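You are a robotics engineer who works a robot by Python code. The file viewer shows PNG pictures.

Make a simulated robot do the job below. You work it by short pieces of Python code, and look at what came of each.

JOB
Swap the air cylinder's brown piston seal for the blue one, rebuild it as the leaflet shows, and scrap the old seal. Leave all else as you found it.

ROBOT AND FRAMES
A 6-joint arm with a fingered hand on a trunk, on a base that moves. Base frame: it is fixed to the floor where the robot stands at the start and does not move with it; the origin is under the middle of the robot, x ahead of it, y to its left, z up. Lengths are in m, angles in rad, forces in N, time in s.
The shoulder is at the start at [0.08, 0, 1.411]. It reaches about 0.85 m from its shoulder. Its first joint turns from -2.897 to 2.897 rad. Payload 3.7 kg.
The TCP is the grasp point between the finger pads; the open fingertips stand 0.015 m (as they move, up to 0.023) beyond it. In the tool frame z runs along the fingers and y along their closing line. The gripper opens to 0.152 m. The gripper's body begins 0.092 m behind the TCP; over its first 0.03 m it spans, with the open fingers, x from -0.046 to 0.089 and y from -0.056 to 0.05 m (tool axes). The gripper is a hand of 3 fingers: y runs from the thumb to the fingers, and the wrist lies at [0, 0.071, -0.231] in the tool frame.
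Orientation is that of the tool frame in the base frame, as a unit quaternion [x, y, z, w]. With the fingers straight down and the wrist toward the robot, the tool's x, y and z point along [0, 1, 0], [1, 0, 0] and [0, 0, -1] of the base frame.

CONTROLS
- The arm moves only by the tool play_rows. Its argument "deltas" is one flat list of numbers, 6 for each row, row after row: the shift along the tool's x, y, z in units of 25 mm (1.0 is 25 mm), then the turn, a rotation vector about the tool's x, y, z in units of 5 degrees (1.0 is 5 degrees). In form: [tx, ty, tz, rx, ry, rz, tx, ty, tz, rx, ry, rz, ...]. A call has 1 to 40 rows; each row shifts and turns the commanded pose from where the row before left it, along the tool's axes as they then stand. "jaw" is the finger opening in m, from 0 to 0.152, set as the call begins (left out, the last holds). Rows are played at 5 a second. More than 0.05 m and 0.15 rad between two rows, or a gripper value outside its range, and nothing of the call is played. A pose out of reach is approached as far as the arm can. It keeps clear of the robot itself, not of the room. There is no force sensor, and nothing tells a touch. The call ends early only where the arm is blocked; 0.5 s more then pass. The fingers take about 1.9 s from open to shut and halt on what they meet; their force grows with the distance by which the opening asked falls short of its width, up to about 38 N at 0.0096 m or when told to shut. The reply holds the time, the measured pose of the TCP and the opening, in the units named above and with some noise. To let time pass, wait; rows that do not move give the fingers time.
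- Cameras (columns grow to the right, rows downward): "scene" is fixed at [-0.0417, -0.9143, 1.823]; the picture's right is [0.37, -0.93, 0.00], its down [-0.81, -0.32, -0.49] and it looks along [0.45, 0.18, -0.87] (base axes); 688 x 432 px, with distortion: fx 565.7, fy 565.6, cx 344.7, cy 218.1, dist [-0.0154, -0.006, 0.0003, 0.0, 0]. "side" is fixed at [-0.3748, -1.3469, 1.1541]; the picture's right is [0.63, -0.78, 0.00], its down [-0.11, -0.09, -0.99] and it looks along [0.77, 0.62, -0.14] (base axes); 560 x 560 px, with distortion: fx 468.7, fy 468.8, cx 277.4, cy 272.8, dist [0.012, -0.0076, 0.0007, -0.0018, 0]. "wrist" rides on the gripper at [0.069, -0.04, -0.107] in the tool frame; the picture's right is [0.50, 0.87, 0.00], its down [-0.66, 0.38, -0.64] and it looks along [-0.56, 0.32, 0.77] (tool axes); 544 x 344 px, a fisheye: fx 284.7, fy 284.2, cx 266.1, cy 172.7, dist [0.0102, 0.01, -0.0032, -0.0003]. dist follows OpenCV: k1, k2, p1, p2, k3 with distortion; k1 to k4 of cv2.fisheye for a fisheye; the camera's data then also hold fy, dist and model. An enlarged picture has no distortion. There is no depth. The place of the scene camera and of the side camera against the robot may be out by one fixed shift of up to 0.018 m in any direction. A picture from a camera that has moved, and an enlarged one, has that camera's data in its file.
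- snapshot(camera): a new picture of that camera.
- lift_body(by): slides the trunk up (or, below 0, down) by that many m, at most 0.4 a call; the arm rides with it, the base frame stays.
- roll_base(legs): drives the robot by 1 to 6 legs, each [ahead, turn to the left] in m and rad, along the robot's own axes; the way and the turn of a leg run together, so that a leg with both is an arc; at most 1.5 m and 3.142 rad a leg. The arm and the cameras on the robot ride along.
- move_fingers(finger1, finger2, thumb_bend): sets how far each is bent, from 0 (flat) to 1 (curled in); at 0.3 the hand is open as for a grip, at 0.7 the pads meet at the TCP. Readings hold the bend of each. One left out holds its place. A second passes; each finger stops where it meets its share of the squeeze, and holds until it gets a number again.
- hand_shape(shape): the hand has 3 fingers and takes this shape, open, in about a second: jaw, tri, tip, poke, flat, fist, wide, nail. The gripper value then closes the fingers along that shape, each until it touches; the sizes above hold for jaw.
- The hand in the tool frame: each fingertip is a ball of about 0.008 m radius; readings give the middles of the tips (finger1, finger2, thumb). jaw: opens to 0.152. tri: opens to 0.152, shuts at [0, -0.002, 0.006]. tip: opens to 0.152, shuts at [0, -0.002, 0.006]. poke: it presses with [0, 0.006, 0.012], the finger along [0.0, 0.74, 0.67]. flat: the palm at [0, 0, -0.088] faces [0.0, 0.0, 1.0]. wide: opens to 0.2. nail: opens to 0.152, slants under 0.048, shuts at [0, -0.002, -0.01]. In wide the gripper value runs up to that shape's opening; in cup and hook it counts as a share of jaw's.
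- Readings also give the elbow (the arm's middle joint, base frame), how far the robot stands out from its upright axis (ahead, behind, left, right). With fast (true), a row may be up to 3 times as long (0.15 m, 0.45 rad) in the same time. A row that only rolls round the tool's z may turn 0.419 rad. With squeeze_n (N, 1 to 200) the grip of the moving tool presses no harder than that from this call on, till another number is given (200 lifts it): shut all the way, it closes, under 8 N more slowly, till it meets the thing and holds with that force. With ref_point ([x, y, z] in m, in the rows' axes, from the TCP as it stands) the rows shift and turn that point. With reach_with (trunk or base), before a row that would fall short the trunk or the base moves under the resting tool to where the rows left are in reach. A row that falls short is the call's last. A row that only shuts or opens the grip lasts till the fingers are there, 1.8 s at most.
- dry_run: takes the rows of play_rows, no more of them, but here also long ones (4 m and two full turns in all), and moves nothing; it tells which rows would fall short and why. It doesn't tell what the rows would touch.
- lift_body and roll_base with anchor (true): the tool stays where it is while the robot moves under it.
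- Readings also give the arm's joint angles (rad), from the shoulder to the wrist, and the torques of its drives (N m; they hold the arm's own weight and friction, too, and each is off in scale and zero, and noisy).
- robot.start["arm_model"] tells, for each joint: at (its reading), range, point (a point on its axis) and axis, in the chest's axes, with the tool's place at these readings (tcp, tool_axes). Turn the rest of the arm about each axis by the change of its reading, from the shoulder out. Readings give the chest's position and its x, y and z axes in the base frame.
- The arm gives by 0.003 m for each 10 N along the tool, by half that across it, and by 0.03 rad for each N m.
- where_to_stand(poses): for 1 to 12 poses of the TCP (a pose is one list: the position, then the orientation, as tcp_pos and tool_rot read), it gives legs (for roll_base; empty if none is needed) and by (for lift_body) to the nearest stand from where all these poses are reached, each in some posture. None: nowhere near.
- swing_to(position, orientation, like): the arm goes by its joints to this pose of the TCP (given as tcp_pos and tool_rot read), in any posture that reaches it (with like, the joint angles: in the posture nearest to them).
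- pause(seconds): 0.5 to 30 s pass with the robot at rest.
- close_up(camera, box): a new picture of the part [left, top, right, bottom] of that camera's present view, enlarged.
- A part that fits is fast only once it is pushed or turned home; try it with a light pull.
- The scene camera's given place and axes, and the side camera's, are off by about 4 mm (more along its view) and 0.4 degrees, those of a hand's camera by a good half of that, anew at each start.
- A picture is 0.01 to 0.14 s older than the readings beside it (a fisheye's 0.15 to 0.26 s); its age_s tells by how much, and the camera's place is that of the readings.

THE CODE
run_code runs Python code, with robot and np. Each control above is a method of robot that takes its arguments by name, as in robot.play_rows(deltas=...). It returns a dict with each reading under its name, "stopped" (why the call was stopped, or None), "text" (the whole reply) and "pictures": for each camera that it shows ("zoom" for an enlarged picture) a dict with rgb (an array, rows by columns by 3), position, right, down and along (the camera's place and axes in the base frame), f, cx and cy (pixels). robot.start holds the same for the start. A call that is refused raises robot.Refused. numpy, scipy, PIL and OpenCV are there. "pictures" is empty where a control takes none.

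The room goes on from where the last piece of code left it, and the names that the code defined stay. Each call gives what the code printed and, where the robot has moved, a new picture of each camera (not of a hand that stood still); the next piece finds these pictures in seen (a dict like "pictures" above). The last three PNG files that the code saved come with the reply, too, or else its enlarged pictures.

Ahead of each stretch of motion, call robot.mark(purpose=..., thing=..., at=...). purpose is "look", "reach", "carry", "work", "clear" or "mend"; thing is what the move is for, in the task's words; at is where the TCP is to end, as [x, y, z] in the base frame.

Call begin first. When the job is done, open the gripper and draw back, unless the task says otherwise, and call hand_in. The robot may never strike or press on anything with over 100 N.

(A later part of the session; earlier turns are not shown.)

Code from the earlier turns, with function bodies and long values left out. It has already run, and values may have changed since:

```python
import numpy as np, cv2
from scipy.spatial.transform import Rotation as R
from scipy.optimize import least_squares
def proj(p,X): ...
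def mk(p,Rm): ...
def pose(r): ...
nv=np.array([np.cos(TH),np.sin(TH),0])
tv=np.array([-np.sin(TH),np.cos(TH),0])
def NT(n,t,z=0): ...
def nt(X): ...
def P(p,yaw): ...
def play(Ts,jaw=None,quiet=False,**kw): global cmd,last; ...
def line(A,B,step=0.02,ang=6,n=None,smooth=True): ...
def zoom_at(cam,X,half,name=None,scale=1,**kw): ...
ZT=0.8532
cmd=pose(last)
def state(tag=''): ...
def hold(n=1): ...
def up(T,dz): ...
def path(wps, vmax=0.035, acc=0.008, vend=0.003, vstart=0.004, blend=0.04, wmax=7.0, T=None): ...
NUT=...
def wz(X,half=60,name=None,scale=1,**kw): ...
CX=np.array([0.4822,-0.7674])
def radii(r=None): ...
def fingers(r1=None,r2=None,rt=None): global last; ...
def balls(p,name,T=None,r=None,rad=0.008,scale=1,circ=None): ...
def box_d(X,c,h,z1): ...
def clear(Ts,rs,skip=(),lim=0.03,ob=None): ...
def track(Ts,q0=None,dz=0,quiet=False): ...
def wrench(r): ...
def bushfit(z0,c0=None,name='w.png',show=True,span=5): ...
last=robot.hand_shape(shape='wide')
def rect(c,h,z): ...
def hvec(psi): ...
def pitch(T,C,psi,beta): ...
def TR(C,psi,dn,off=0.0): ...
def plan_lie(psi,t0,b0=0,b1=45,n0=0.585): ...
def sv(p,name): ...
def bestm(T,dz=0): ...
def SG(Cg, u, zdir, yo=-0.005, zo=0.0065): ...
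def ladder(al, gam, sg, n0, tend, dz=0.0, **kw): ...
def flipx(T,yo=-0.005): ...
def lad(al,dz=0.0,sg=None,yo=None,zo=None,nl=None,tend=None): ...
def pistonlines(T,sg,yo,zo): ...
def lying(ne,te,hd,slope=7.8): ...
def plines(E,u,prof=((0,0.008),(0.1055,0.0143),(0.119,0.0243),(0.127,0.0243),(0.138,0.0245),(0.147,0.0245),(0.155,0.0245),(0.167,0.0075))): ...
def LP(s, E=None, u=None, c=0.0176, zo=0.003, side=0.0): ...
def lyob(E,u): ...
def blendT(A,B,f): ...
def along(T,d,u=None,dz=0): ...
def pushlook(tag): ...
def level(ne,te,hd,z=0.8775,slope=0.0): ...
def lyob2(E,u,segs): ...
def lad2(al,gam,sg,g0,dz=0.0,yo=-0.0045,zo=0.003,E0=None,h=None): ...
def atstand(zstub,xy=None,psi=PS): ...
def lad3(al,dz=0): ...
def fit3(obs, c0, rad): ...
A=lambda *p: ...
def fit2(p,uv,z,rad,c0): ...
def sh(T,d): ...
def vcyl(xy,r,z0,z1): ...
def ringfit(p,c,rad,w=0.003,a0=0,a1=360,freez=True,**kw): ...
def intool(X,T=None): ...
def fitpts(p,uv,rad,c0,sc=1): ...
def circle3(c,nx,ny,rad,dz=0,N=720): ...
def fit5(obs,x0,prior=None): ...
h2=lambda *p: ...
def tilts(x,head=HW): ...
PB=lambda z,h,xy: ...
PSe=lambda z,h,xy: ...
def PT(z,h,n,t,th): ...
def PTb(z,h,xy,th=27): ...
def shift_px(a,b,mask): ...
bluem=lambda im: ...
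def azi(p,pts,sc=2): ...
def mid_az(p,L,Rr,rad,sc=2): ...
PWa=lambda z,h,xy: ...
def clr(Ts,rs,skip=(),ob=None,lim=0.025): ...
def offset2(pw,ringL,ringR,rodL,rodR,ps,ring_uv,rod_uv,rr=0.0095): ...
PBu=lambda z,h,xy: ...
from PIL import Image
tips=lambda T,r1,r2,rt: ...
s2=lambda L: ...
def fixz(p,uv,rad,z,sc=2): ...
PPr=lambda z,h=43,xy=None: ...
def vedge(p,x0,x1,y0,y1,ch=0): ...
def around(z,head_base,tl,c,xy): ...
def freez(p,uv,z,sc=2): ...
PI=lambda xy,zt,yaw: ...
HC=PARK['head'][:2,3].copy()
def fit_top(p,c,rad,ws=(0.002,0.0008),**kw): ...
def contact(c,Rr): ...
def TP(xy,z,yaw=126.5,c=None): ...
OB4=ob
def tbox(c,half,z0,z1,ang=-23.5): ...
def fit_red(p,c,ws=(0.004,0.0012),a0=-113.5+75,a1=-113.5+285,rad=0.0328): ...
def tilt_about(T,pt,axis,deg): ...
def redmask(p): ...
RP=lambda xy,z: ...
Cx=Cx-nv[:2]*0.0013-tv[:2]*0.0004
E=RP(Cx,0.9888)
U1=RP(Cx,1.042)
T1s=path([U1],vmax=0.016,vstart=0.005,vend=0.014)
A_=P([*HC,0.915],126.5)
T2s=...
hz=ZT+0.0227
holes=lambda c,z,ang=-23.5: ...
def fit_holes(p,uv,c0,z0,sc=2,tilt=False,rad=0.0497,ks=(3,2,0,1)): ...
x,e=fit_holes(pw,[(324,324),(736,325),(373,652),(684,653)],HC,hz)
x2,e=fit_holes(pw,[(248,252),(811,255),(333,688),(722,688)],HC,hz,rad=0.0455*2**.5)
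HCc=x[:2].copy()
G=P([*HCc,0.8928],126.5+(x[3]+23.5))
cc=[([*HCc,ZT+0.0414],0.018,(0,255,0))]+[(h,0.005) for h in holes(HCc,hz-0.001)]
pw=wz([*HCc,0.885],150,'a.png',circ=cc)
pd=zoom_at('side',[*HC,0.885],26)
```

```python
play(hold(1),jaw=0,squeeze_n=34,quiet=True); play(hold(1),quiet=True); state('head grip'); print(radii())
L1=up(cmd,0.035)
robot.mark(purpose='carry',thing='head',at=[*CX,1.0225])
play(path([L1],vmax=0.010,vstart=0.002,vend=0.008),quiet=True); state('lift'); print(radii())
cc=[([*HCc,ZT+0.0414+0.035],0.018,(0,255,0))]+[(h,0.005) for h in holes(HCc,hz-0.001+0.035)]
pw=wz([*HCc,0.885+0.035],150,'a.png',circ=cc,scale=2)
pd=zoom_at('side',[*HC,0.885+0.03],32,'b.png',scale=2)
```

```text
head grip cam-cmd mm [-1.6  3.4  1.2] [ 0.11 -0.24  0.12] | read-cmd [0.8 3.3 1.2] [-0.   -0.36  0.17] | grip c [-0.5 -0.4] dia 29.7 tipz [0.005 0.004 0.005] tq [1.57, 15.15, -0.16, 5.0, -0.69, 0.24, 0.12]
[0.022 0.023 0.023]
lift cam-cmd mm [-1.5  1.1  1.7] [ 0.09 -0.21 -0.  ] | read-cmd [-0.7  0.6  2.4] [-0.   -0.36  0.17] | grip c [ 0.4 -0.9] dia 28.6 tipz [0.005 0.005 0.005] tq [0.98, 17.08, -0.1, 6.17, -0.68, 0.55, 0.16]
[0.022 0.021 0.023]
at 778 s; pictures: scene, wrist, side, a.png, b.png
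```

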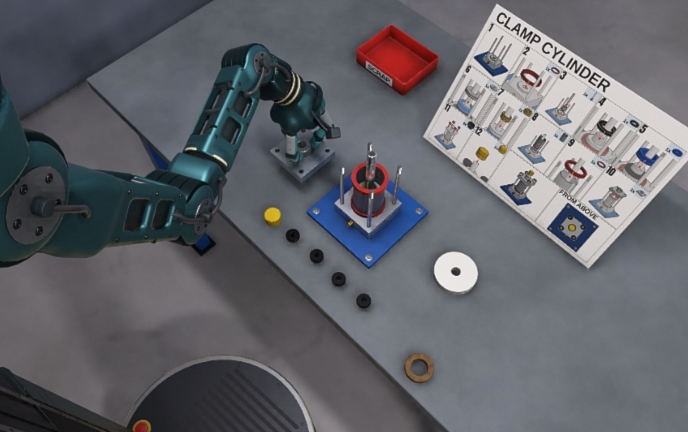

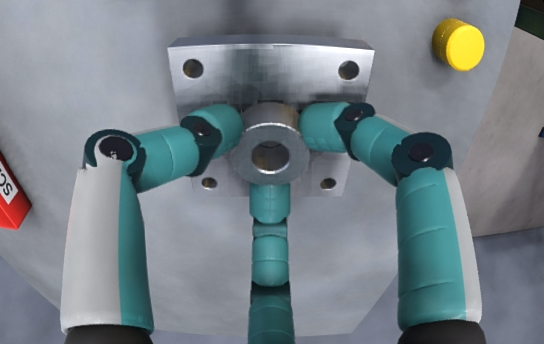

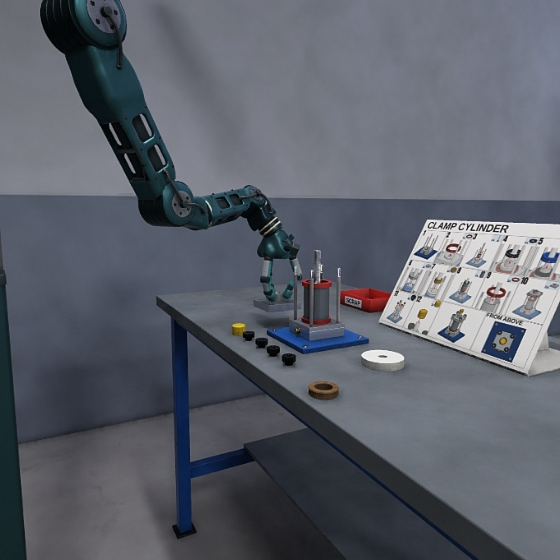

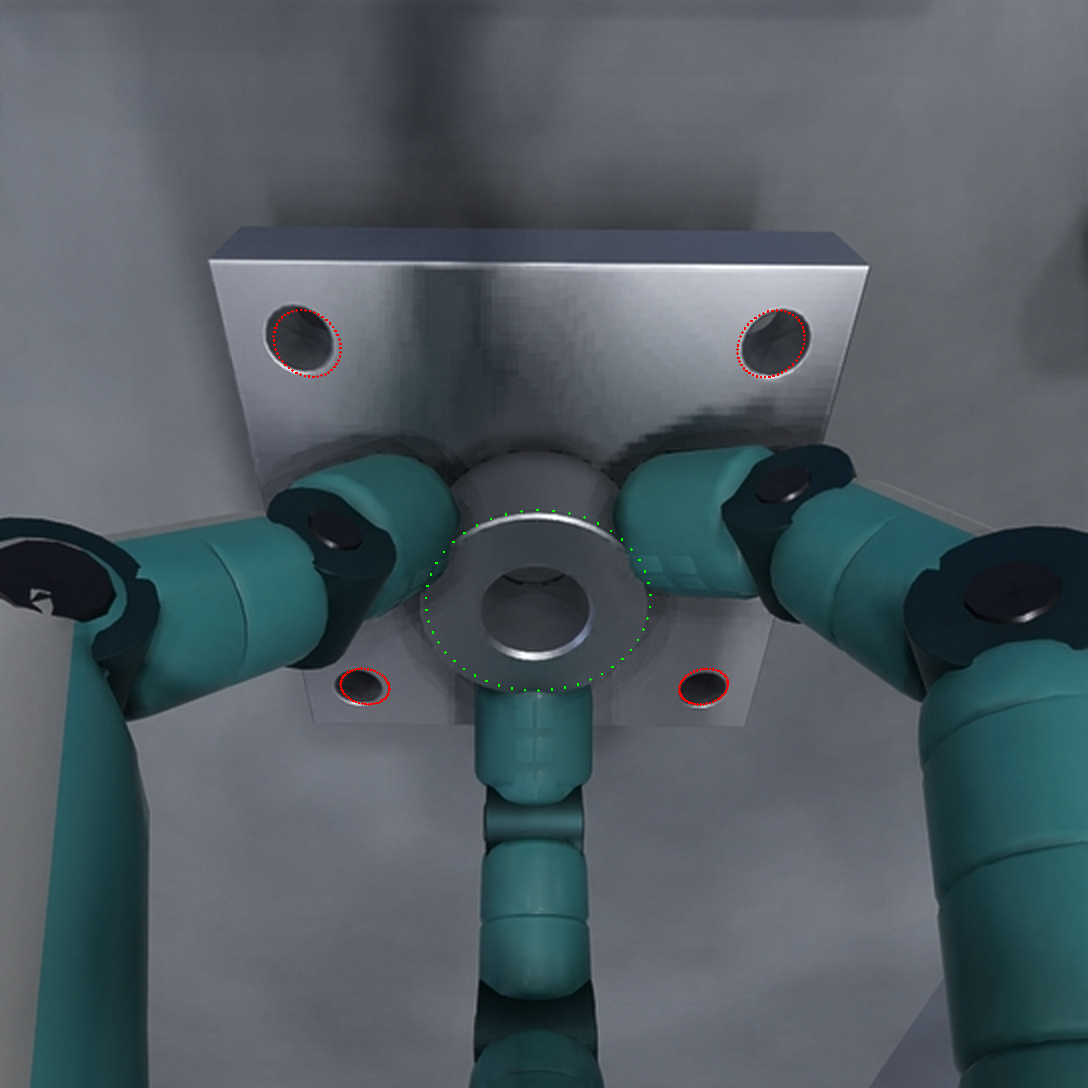

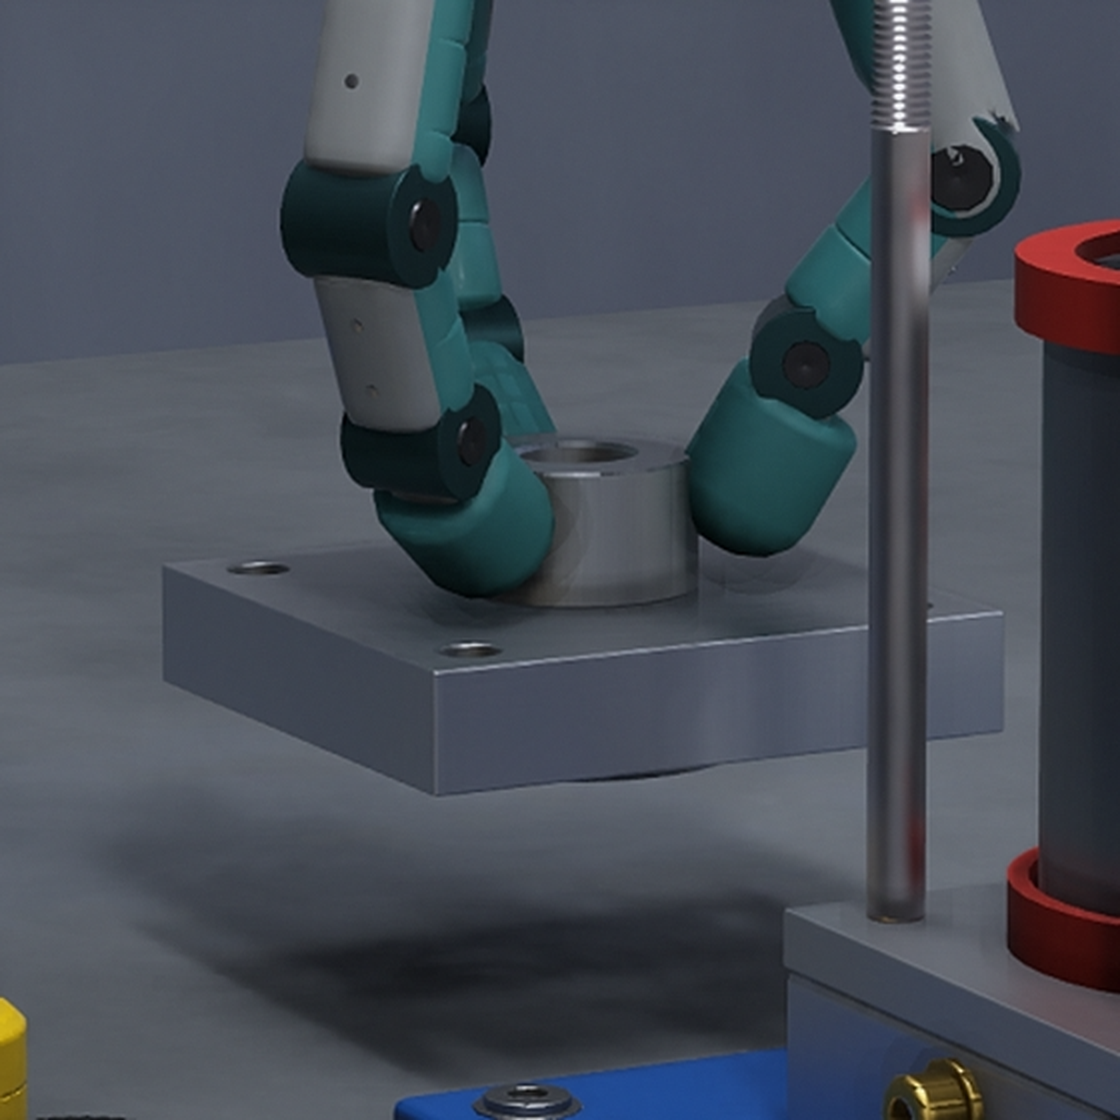

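```python
def fit_head(p,corn,hol,c0,z0,sc=2):
    uv=(np.array(list(corn)+list(hol),float)+0.5)/sc-0.5; ks=(3,2,0,1)
    def pts(x):
        Rm=R.from_rotvec([x[4],x[5],0]).as_matrix()
        return np.array([x[:3]+Rm@(rad*np.array([np.cos(np.radians(x[3]+45+90*k)),np.sin(np.radians(x[3]+45+90*k)),0])) for rad in (x[6],0.0497) for k in ks])
    s=least_squares(lambda x:(proj(p,pts(x))-uv).ravel(),np.r_[c0[:2],z0,-23.5,0,0,0.0643],x_scale=[1e-3]*3+[1,0.02,0.02,1e-3]); return s.x,np.round(s.fun,2)
x,e=fit_head(pw,[(209,260),(870,265),(313,724),(746,727)],[(299,340),(776,342),(360,687),(703,688)],HCc,hz+0.035)
print(np.round(x,4),np.degrees(x[4:6]),e, intool(x[:3]))
Thead=mk(x[:3],R.from_rotvec([x[4],x[5],0]).as_matrix()@R.from_euler('z',x[3],degrees=True).as_matrix())
print([np.round(NUT[k][:2]-CX,4) for k in 'BLFR'],[np.degrees(np.arctan2(*(NUT[k][:2]-CX)[::-1])) for k in 'BLFR'])
```

```text
[  0.539  -0.61    0.912 -23.88   -0.011   0.004   0.065] [-0.652  0.237] [-0.41 -0.1  -0.03 -0.1   0.81  0.09 -0.14 -0.44  0.42 -0.35 -0.08  0.33 -0.41  0.17 -0.05  0.48] [ 1.1 -1.2 15.4]
[array([0.046, 0.018]), array([-0.018,  0.046]), array([-0.046, -0.018]), array([ 0.018, -0.046])] [np.float64(21.45922151594921), np.float64(111.3939987590755), np.float64(-158.64804389045028), np.float64(-68.64804389045032)]
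at 778 s; pictures: none, as the robot has not moved
```

```python
Thead=mk(x[:3],R.from_rotvec([0.7*x[4],0.7*x[5],0]).as_matrix()@R.from_euler('z',x[3],degrees=True).as_matrix())
Hh=np.linalg.inv(Thead)@cmd
HP=lambda xy,ztop,ang=-23.6: mk(np.array([xy[0],xy[1],ztop]),R.from_euler('z',ang,degrees=True).as_matrix())@Hh
Cx=CX+nv[:2]*0.0016-tv[:2]*0.0008
E=HP(Cx,1.0865)
wps=[HP(NT(0.738,-0.36,0)[:2],1.03),HP(NT(0.743,-0.425,0)[:2],1.094),(HP(Cx,1.094),0.02),(E,0.004)]
Ts=path(wps,vmax=0.028,vstart=0.008,acc=0.005,blend=[0.04,0.03,0.006])
assert track(Ts)>0.03
for T in Ts:
    Xd=(T@np.linalg.inv(Hh)@[0,0,-0.0245,1])[:3]; q=nt(Xd); print(np.round(q,4),'gap to studs %.0f rod %.0f'%((q[1]-0.046+0.472)*1000,(q[1]-0.046+0.503)*1000))
    assert (q[1]-0.046+0.472>0.008 or q[2]>1.026) and (q[1]-0.046+0.503>0.008 or q[2]>1.0615)
play(Ts,quiet=True); state('over rod'); print(radii())
cc=[([*CX,1.0865-0.0245],0.025,(0,255,0)),([*CX,1.056],0.006,(0,255,255)),([*CX,1.0865+0.0187],0.018,(0,255,0))]+[(h,0.005) for h in holes(CX,1.0865,-23.6)]
pd=zoom_at('side',[*CX,1.06],40,'c.png',circ=cc,scale=2)
cw=[([*Cx,1.0865+0.0187],0.018,(0,255,0))]+[(h,0.005) for h in holes(Cx,1.0865,-23.6)]+[(h,0.004,(0,255,255)) for h in holes(Cx,1.0187,-23.6)]+[(h,0.004,(0,255,255)) for h in holes(Cx,0.897,-23.6)]
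pw=wz([*Cx,1.06],150,'a.png',circ=cw,scale=2)
ps=zoom_at('scene',[*CX,1.05],45,'b.png',circ=cc,scale=2)
```

```text
rows 17 min margin 0.20 @9 max jump 0.08 min |q6| 1.36 end q [ 0.015  0.482  0.     1.89  -0.358 -1.75  -2.739]
[ 0.738 -0.346  0.898] gap to studs 80 rod 111
[ 0.738 -0.348  0.913] gap to studs 78 rod 109
[ 0.738 -0.35   0.933] gap to studs 76 rod 107
[ 0.738 -0.353  0.957] gap to studs 72 rod 103
[ 0.738 -0.358  0.984] gap to studs 68 rod 99
[ 0.739 -0.368  1.008] gap to studs 58 rod 89
[ 0.74  -0.384  1.029] gap to studs 42 rod 73
[ 0.741 -0.403  1.048] gap to studs 23 rod 54
[ 0.743 -0.421  1.062] gap to studs 5 rod 36
[ 0.744 -0.439  1.068] gap to studs -13 rod 18
[ 0.746 -0.458  1.069] gap to studs -31 rod -0
[ 0.747 -0.477  1.069] gap to studs -51 rod -20
[ 0.748 -0.493  1.069] gap to studs -67 rod -36
[ 0.749 -0.505  1.069] gap to studs -79 rod -48
[ 0.75  -0.511  1.069] gap to studs -85 rod -54
[ 0.75  -0.512  1.066] gap to studs -86 rod -55
[ 0.75  -0.512  1.062] gap to studs -86 rod -55
over rod cam-cmd mm [-1.9  0.5  1.4] [ 0.04  0.05 -0.23] | read-cmd [-2.   1.3 -0.4] [ 0.2   0.02 -0.11] | grip c [ 0.8 -0.7] dia 29.0 tipz [0.005 0.005 0.005] tq [0.37, 16.71, -0.24, 5.01, -0.45, 1.12, 0.13]
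[0.023 0.021 0.023]
at 782 s; pictures: scene, wrist, side, c.png, a.png, b.png
```

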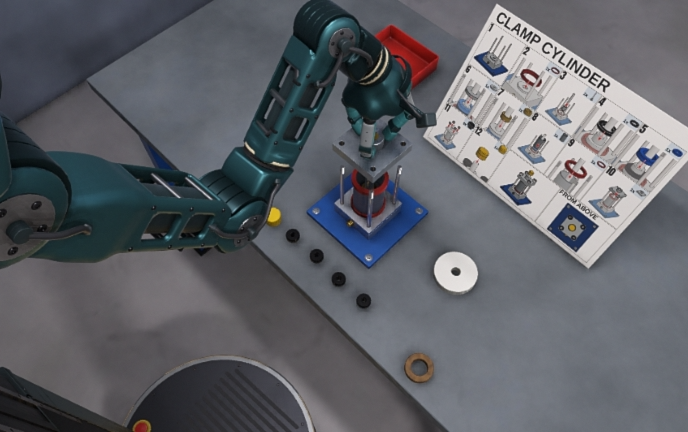

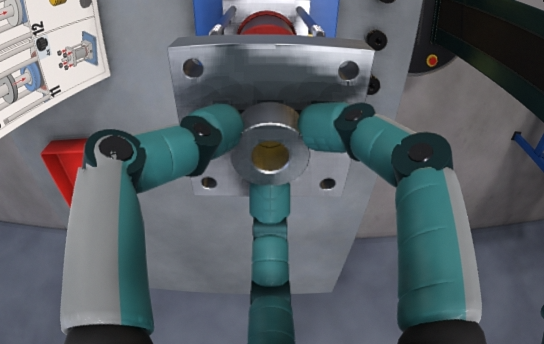

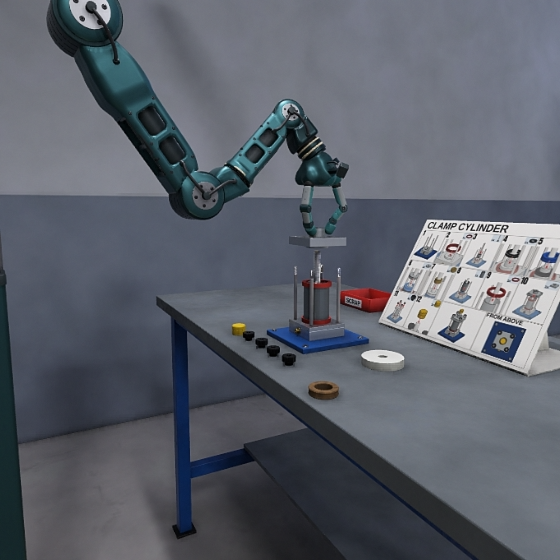

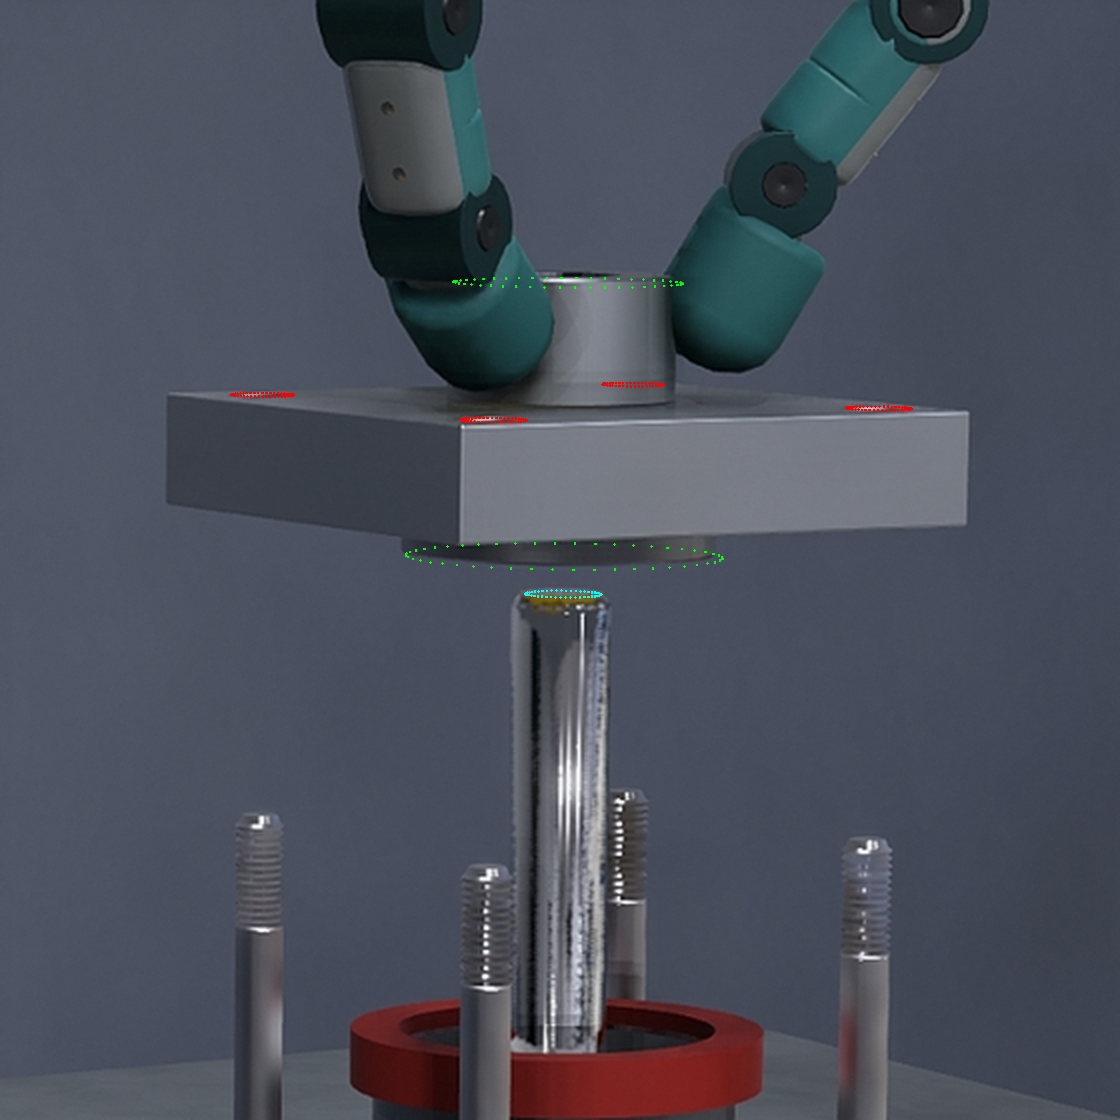

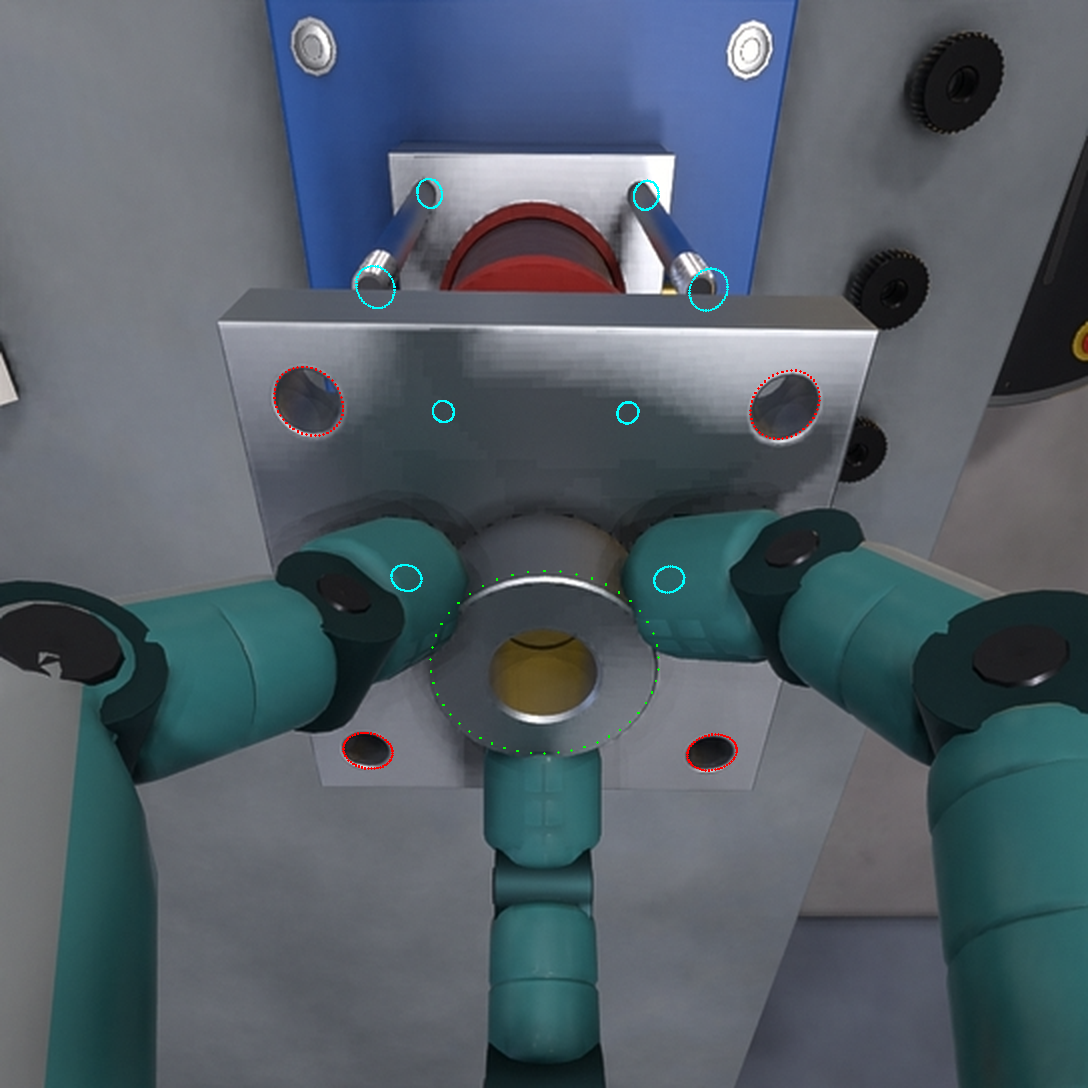

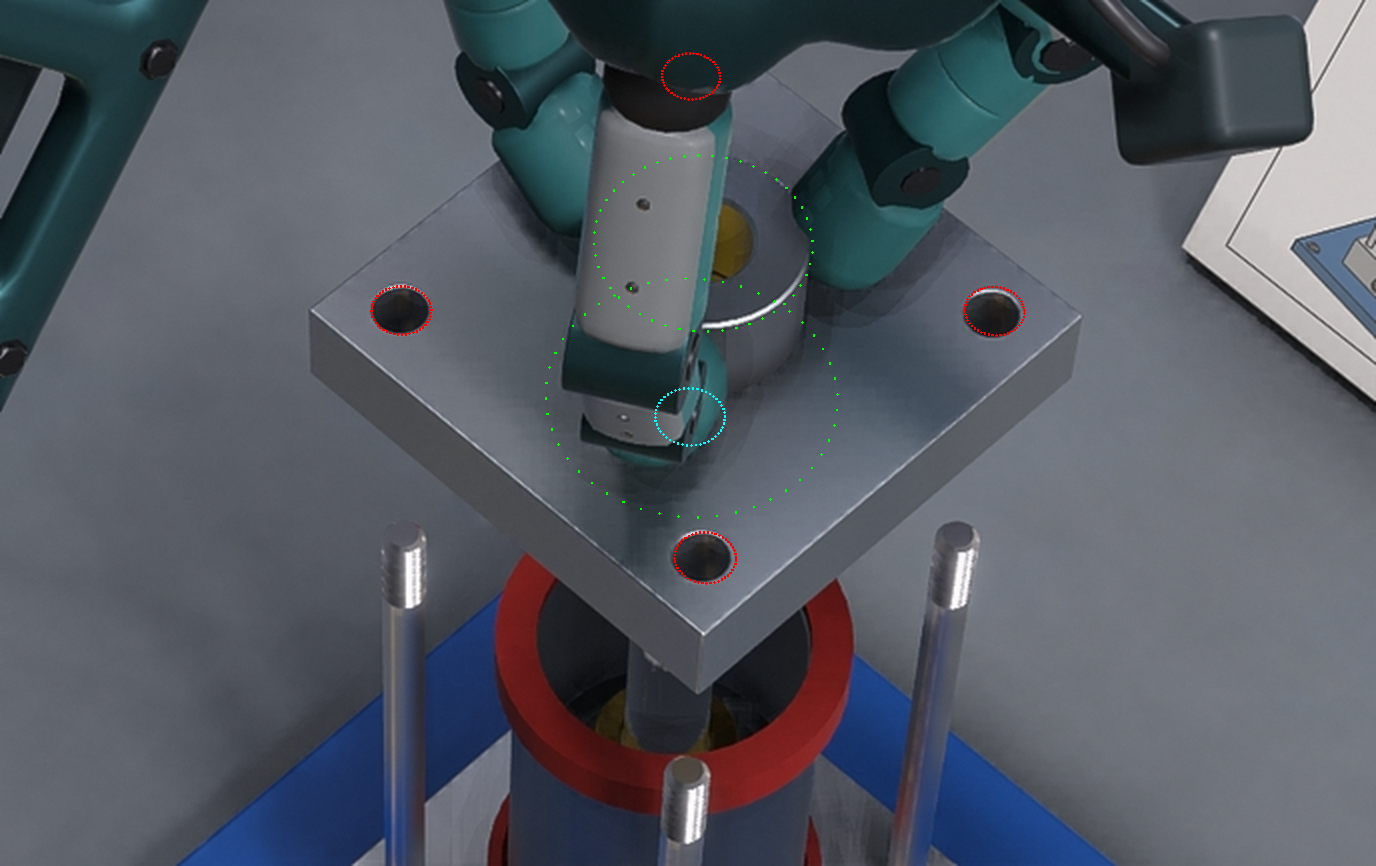

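```python
Cx2=Cx+nv[:2]*0.0002
E=HP(Cx2,1.0405)
robot.mark(purpose='carry',thing='head onto the rod',at=list(HP(Cx2,1.0046)[:3,3]))
play(path([(HP(Cx2,1.072),0.003),(E,0.006)],vmax=0.006,vstart=0.002,vend=0.003,blend=0.002,acc=0.002),quiet=True); state('on rod'); print(radii())
cc=[([*CX,1.0405-0.0245],0.025,(0,255,0)),([*CX,1.056],0.006,(0,255,255))]+[(h,0.005) for h in holes(CX,1.0405,-23.6)]
pd=zoom_at('side',[*CX,1.03],36,'c.png',circ=cc,scale=2)
ps=zoom_at('scene',[*CX,1.02],40,'b.png',circ=cc+[(h,0.004,(0,255,255)) for h in holes(CX,0.99,-23.6)],scale=2)
```

```text
on rod cam-cmd mm [-2.3  1.6  2.6] [-0.05  0.07 -0.28] | read-cmd [-0.3  0.5  2.2] [ 0.19  0.02 -0.  ] | grip c [-0.1 -0.2] dia 30.0 tipz [0.005 0.005 0.005] tq [0.6, 16.46, -0.3, 6.06, -0.44, 1.11, 0.17]
[0.023 0.023 0.023]
at 784 s; pictures: scene, wrist, side, c.png, b.png
```

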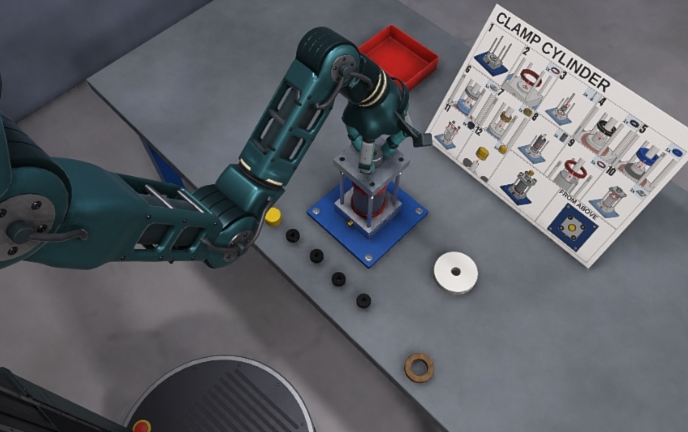

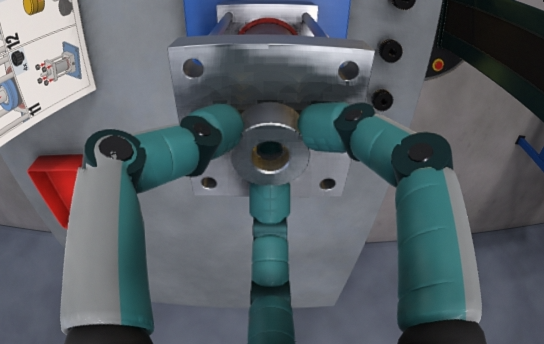

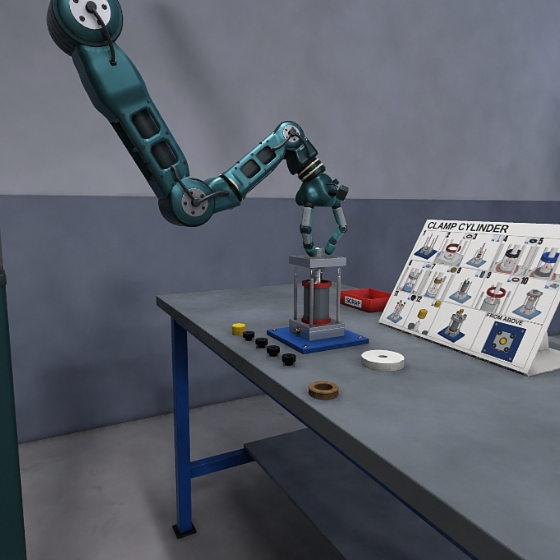

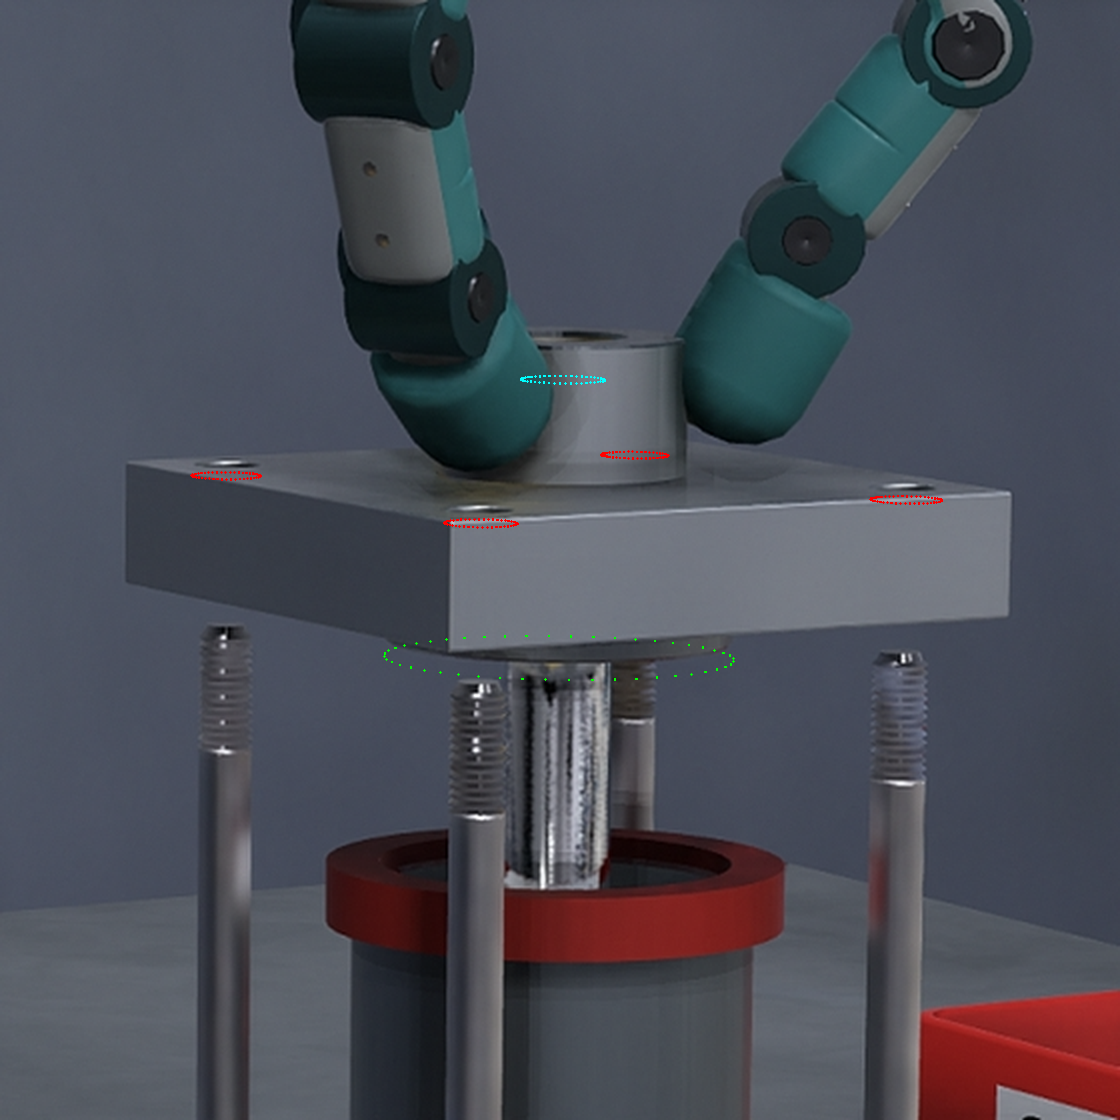

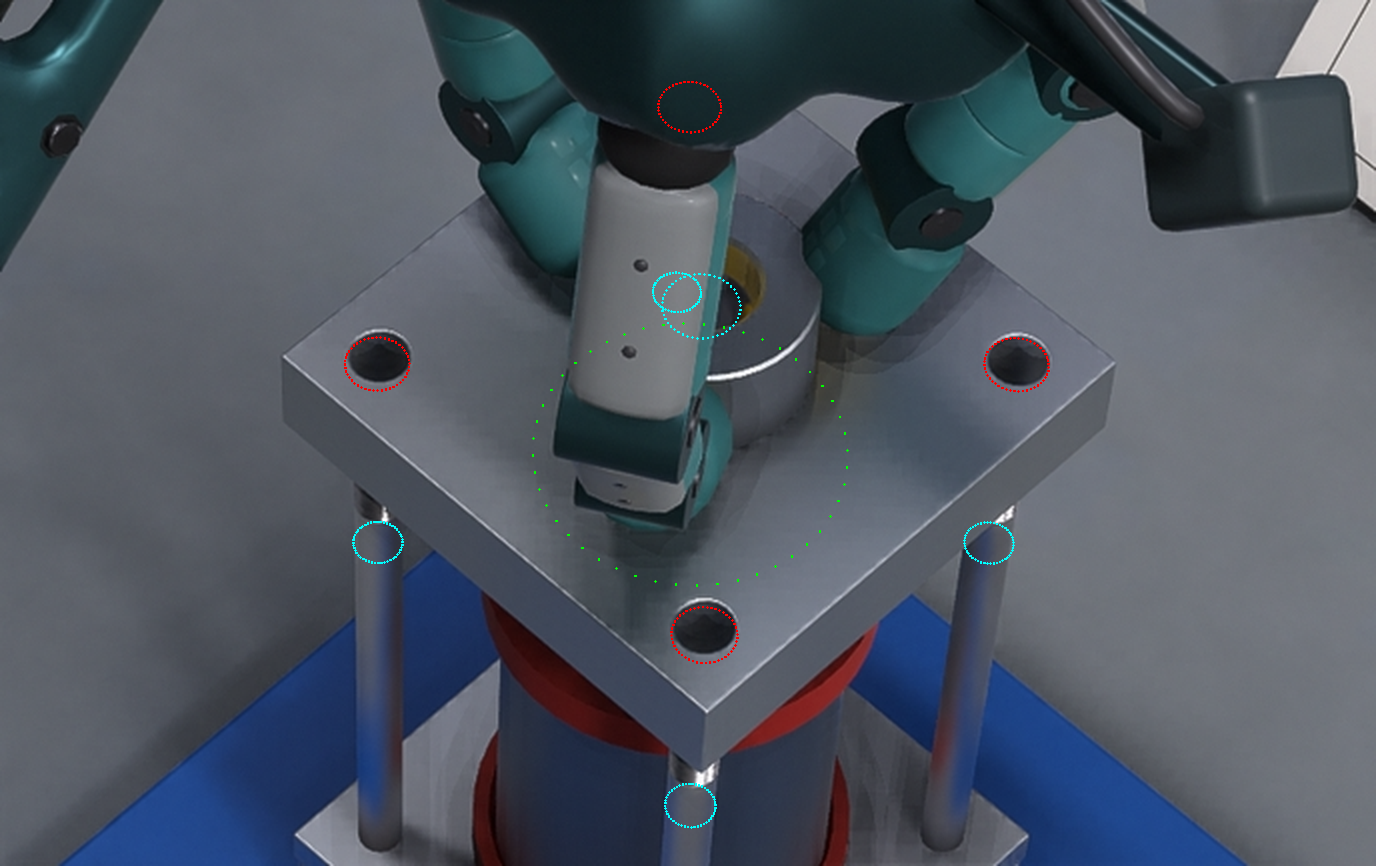

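```python
E=HP(Cx2,1.017)
play(path([E],vmax=0.004,vstart=0.002,vend=0.003,acc=0.002),quiet=True); T=state('on studs'); print(radii())
dz=0.5*(T[2,3]+pose(last)[2,3])-cmd[2,3]; print(dz)
if dz<0.0045:
    E=HP(Cx2,1.0005)
    play(path([E],vmax=0.004,vstart=0.003,vend=0.002,acc=0.002),quiet=True); T=state('head seated'); print(radii())
cc=[([*CX,1.0233],0.018,(0,255,0)),([*CX,0.9866],0.0328,(0,255,255))]+[(h,0.005) for h in holes(CX,1.0046,-23.6)]
pd=zoom_at('side',[*CX,1.005],36,'c.png',circ=cc,scale=2)
```

```text
on studs cam-cmd mm [-1.1  1.6  1.6] [ 0.02 -0.13 -0.06] | read-cmd [-1.2  1.4  2.8] [-0.02 -0.05 -0.11] | grip c [ 0.1 -0.3] dia 29.7 tipz [0.005 0.005 0.005] tq [0.66, 13.25, 0.0, 4.61, -0.14, 0.07, 0.11]
[0.023 0.023 0.023]
0.0021760912360080376
head seated cam-cmd mm [-2.9  1.7 16.8] [-0.31 -1.08  0.07] | read-cmd [-0.9  1.1 17.4] [-0.39 -1.14 -0.01] | grip c [-0.4 -0.8] dia 29.3 tipz [0.004 0.005 0.004] tq [1.2, 1.0, -0.1, -1.41, 0.16, -0.75, 0.24]
[0.022 0.023 0.024]
at 787 s; pictures: scene, wrist, side, c.png
```

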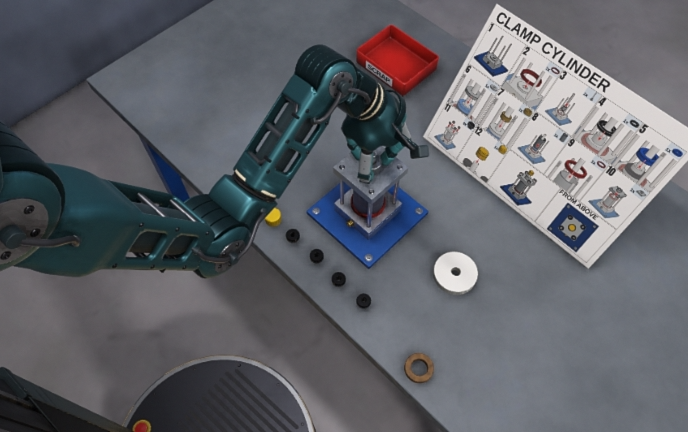

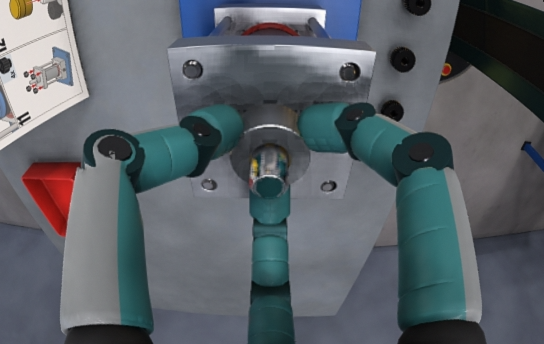

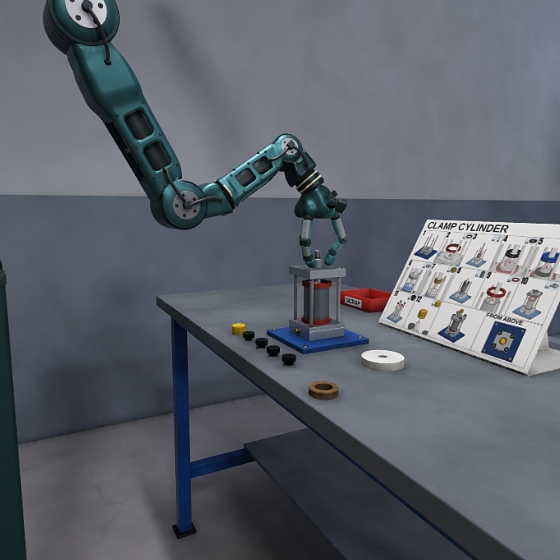

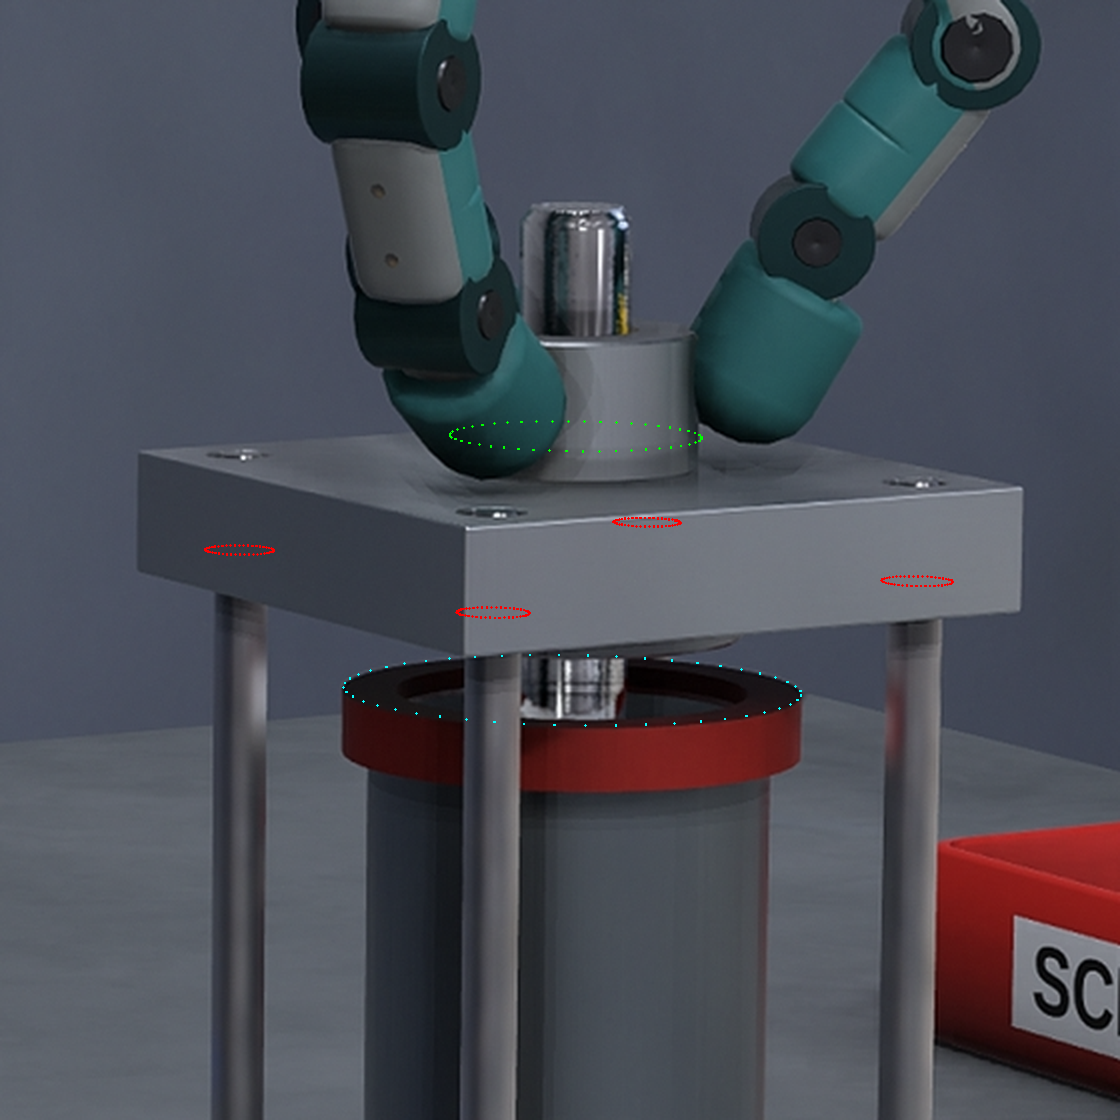

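```python
pw_a=wz([*Cx,1.005],150,'b.png',scale=2)
robot.mark(purpose='mend',thing='head caught on the tie rods',at=list(HP(Cx2,1.0185)[:3,3]))
play(line(cmd,HP(Cx2,1.0185),n=4),quiet=True); T=state('eased'); print(radii())
hs=holes(CX,1.019,-23.6)
ims=[]
for k in (3,2,0,1):
    p=wz(holes(Cx2,1.0185,-23.6)[k],18); ims.append(p['rgb'])
Image.fromarray(np.vstack([np.hstack(ims[:2]),np.hstack(ims[2:])])).save('a.png')
pd=zoom_at('side',[*CX,1.005],36,'c.png',scale=2)
```

```text
eased cam-cmd mm [-1.5  1.  -0.8] [ 0.07 -0.03 -0.05] | read-cmd [0.1 1.  0.6] [ 0.09 -0.02 -0.  ] | grip c [-0.   0.1] dia 29.1 tipz [0.005 0.005 0.005] tq [0.76, 16.03, -0.21, 5.99, -0.41, 1.06, 0.2]
[0.023 0.023 0.022]
at 789 s; pictures: scene, wrist, side, b.png, a.png, c.png
```

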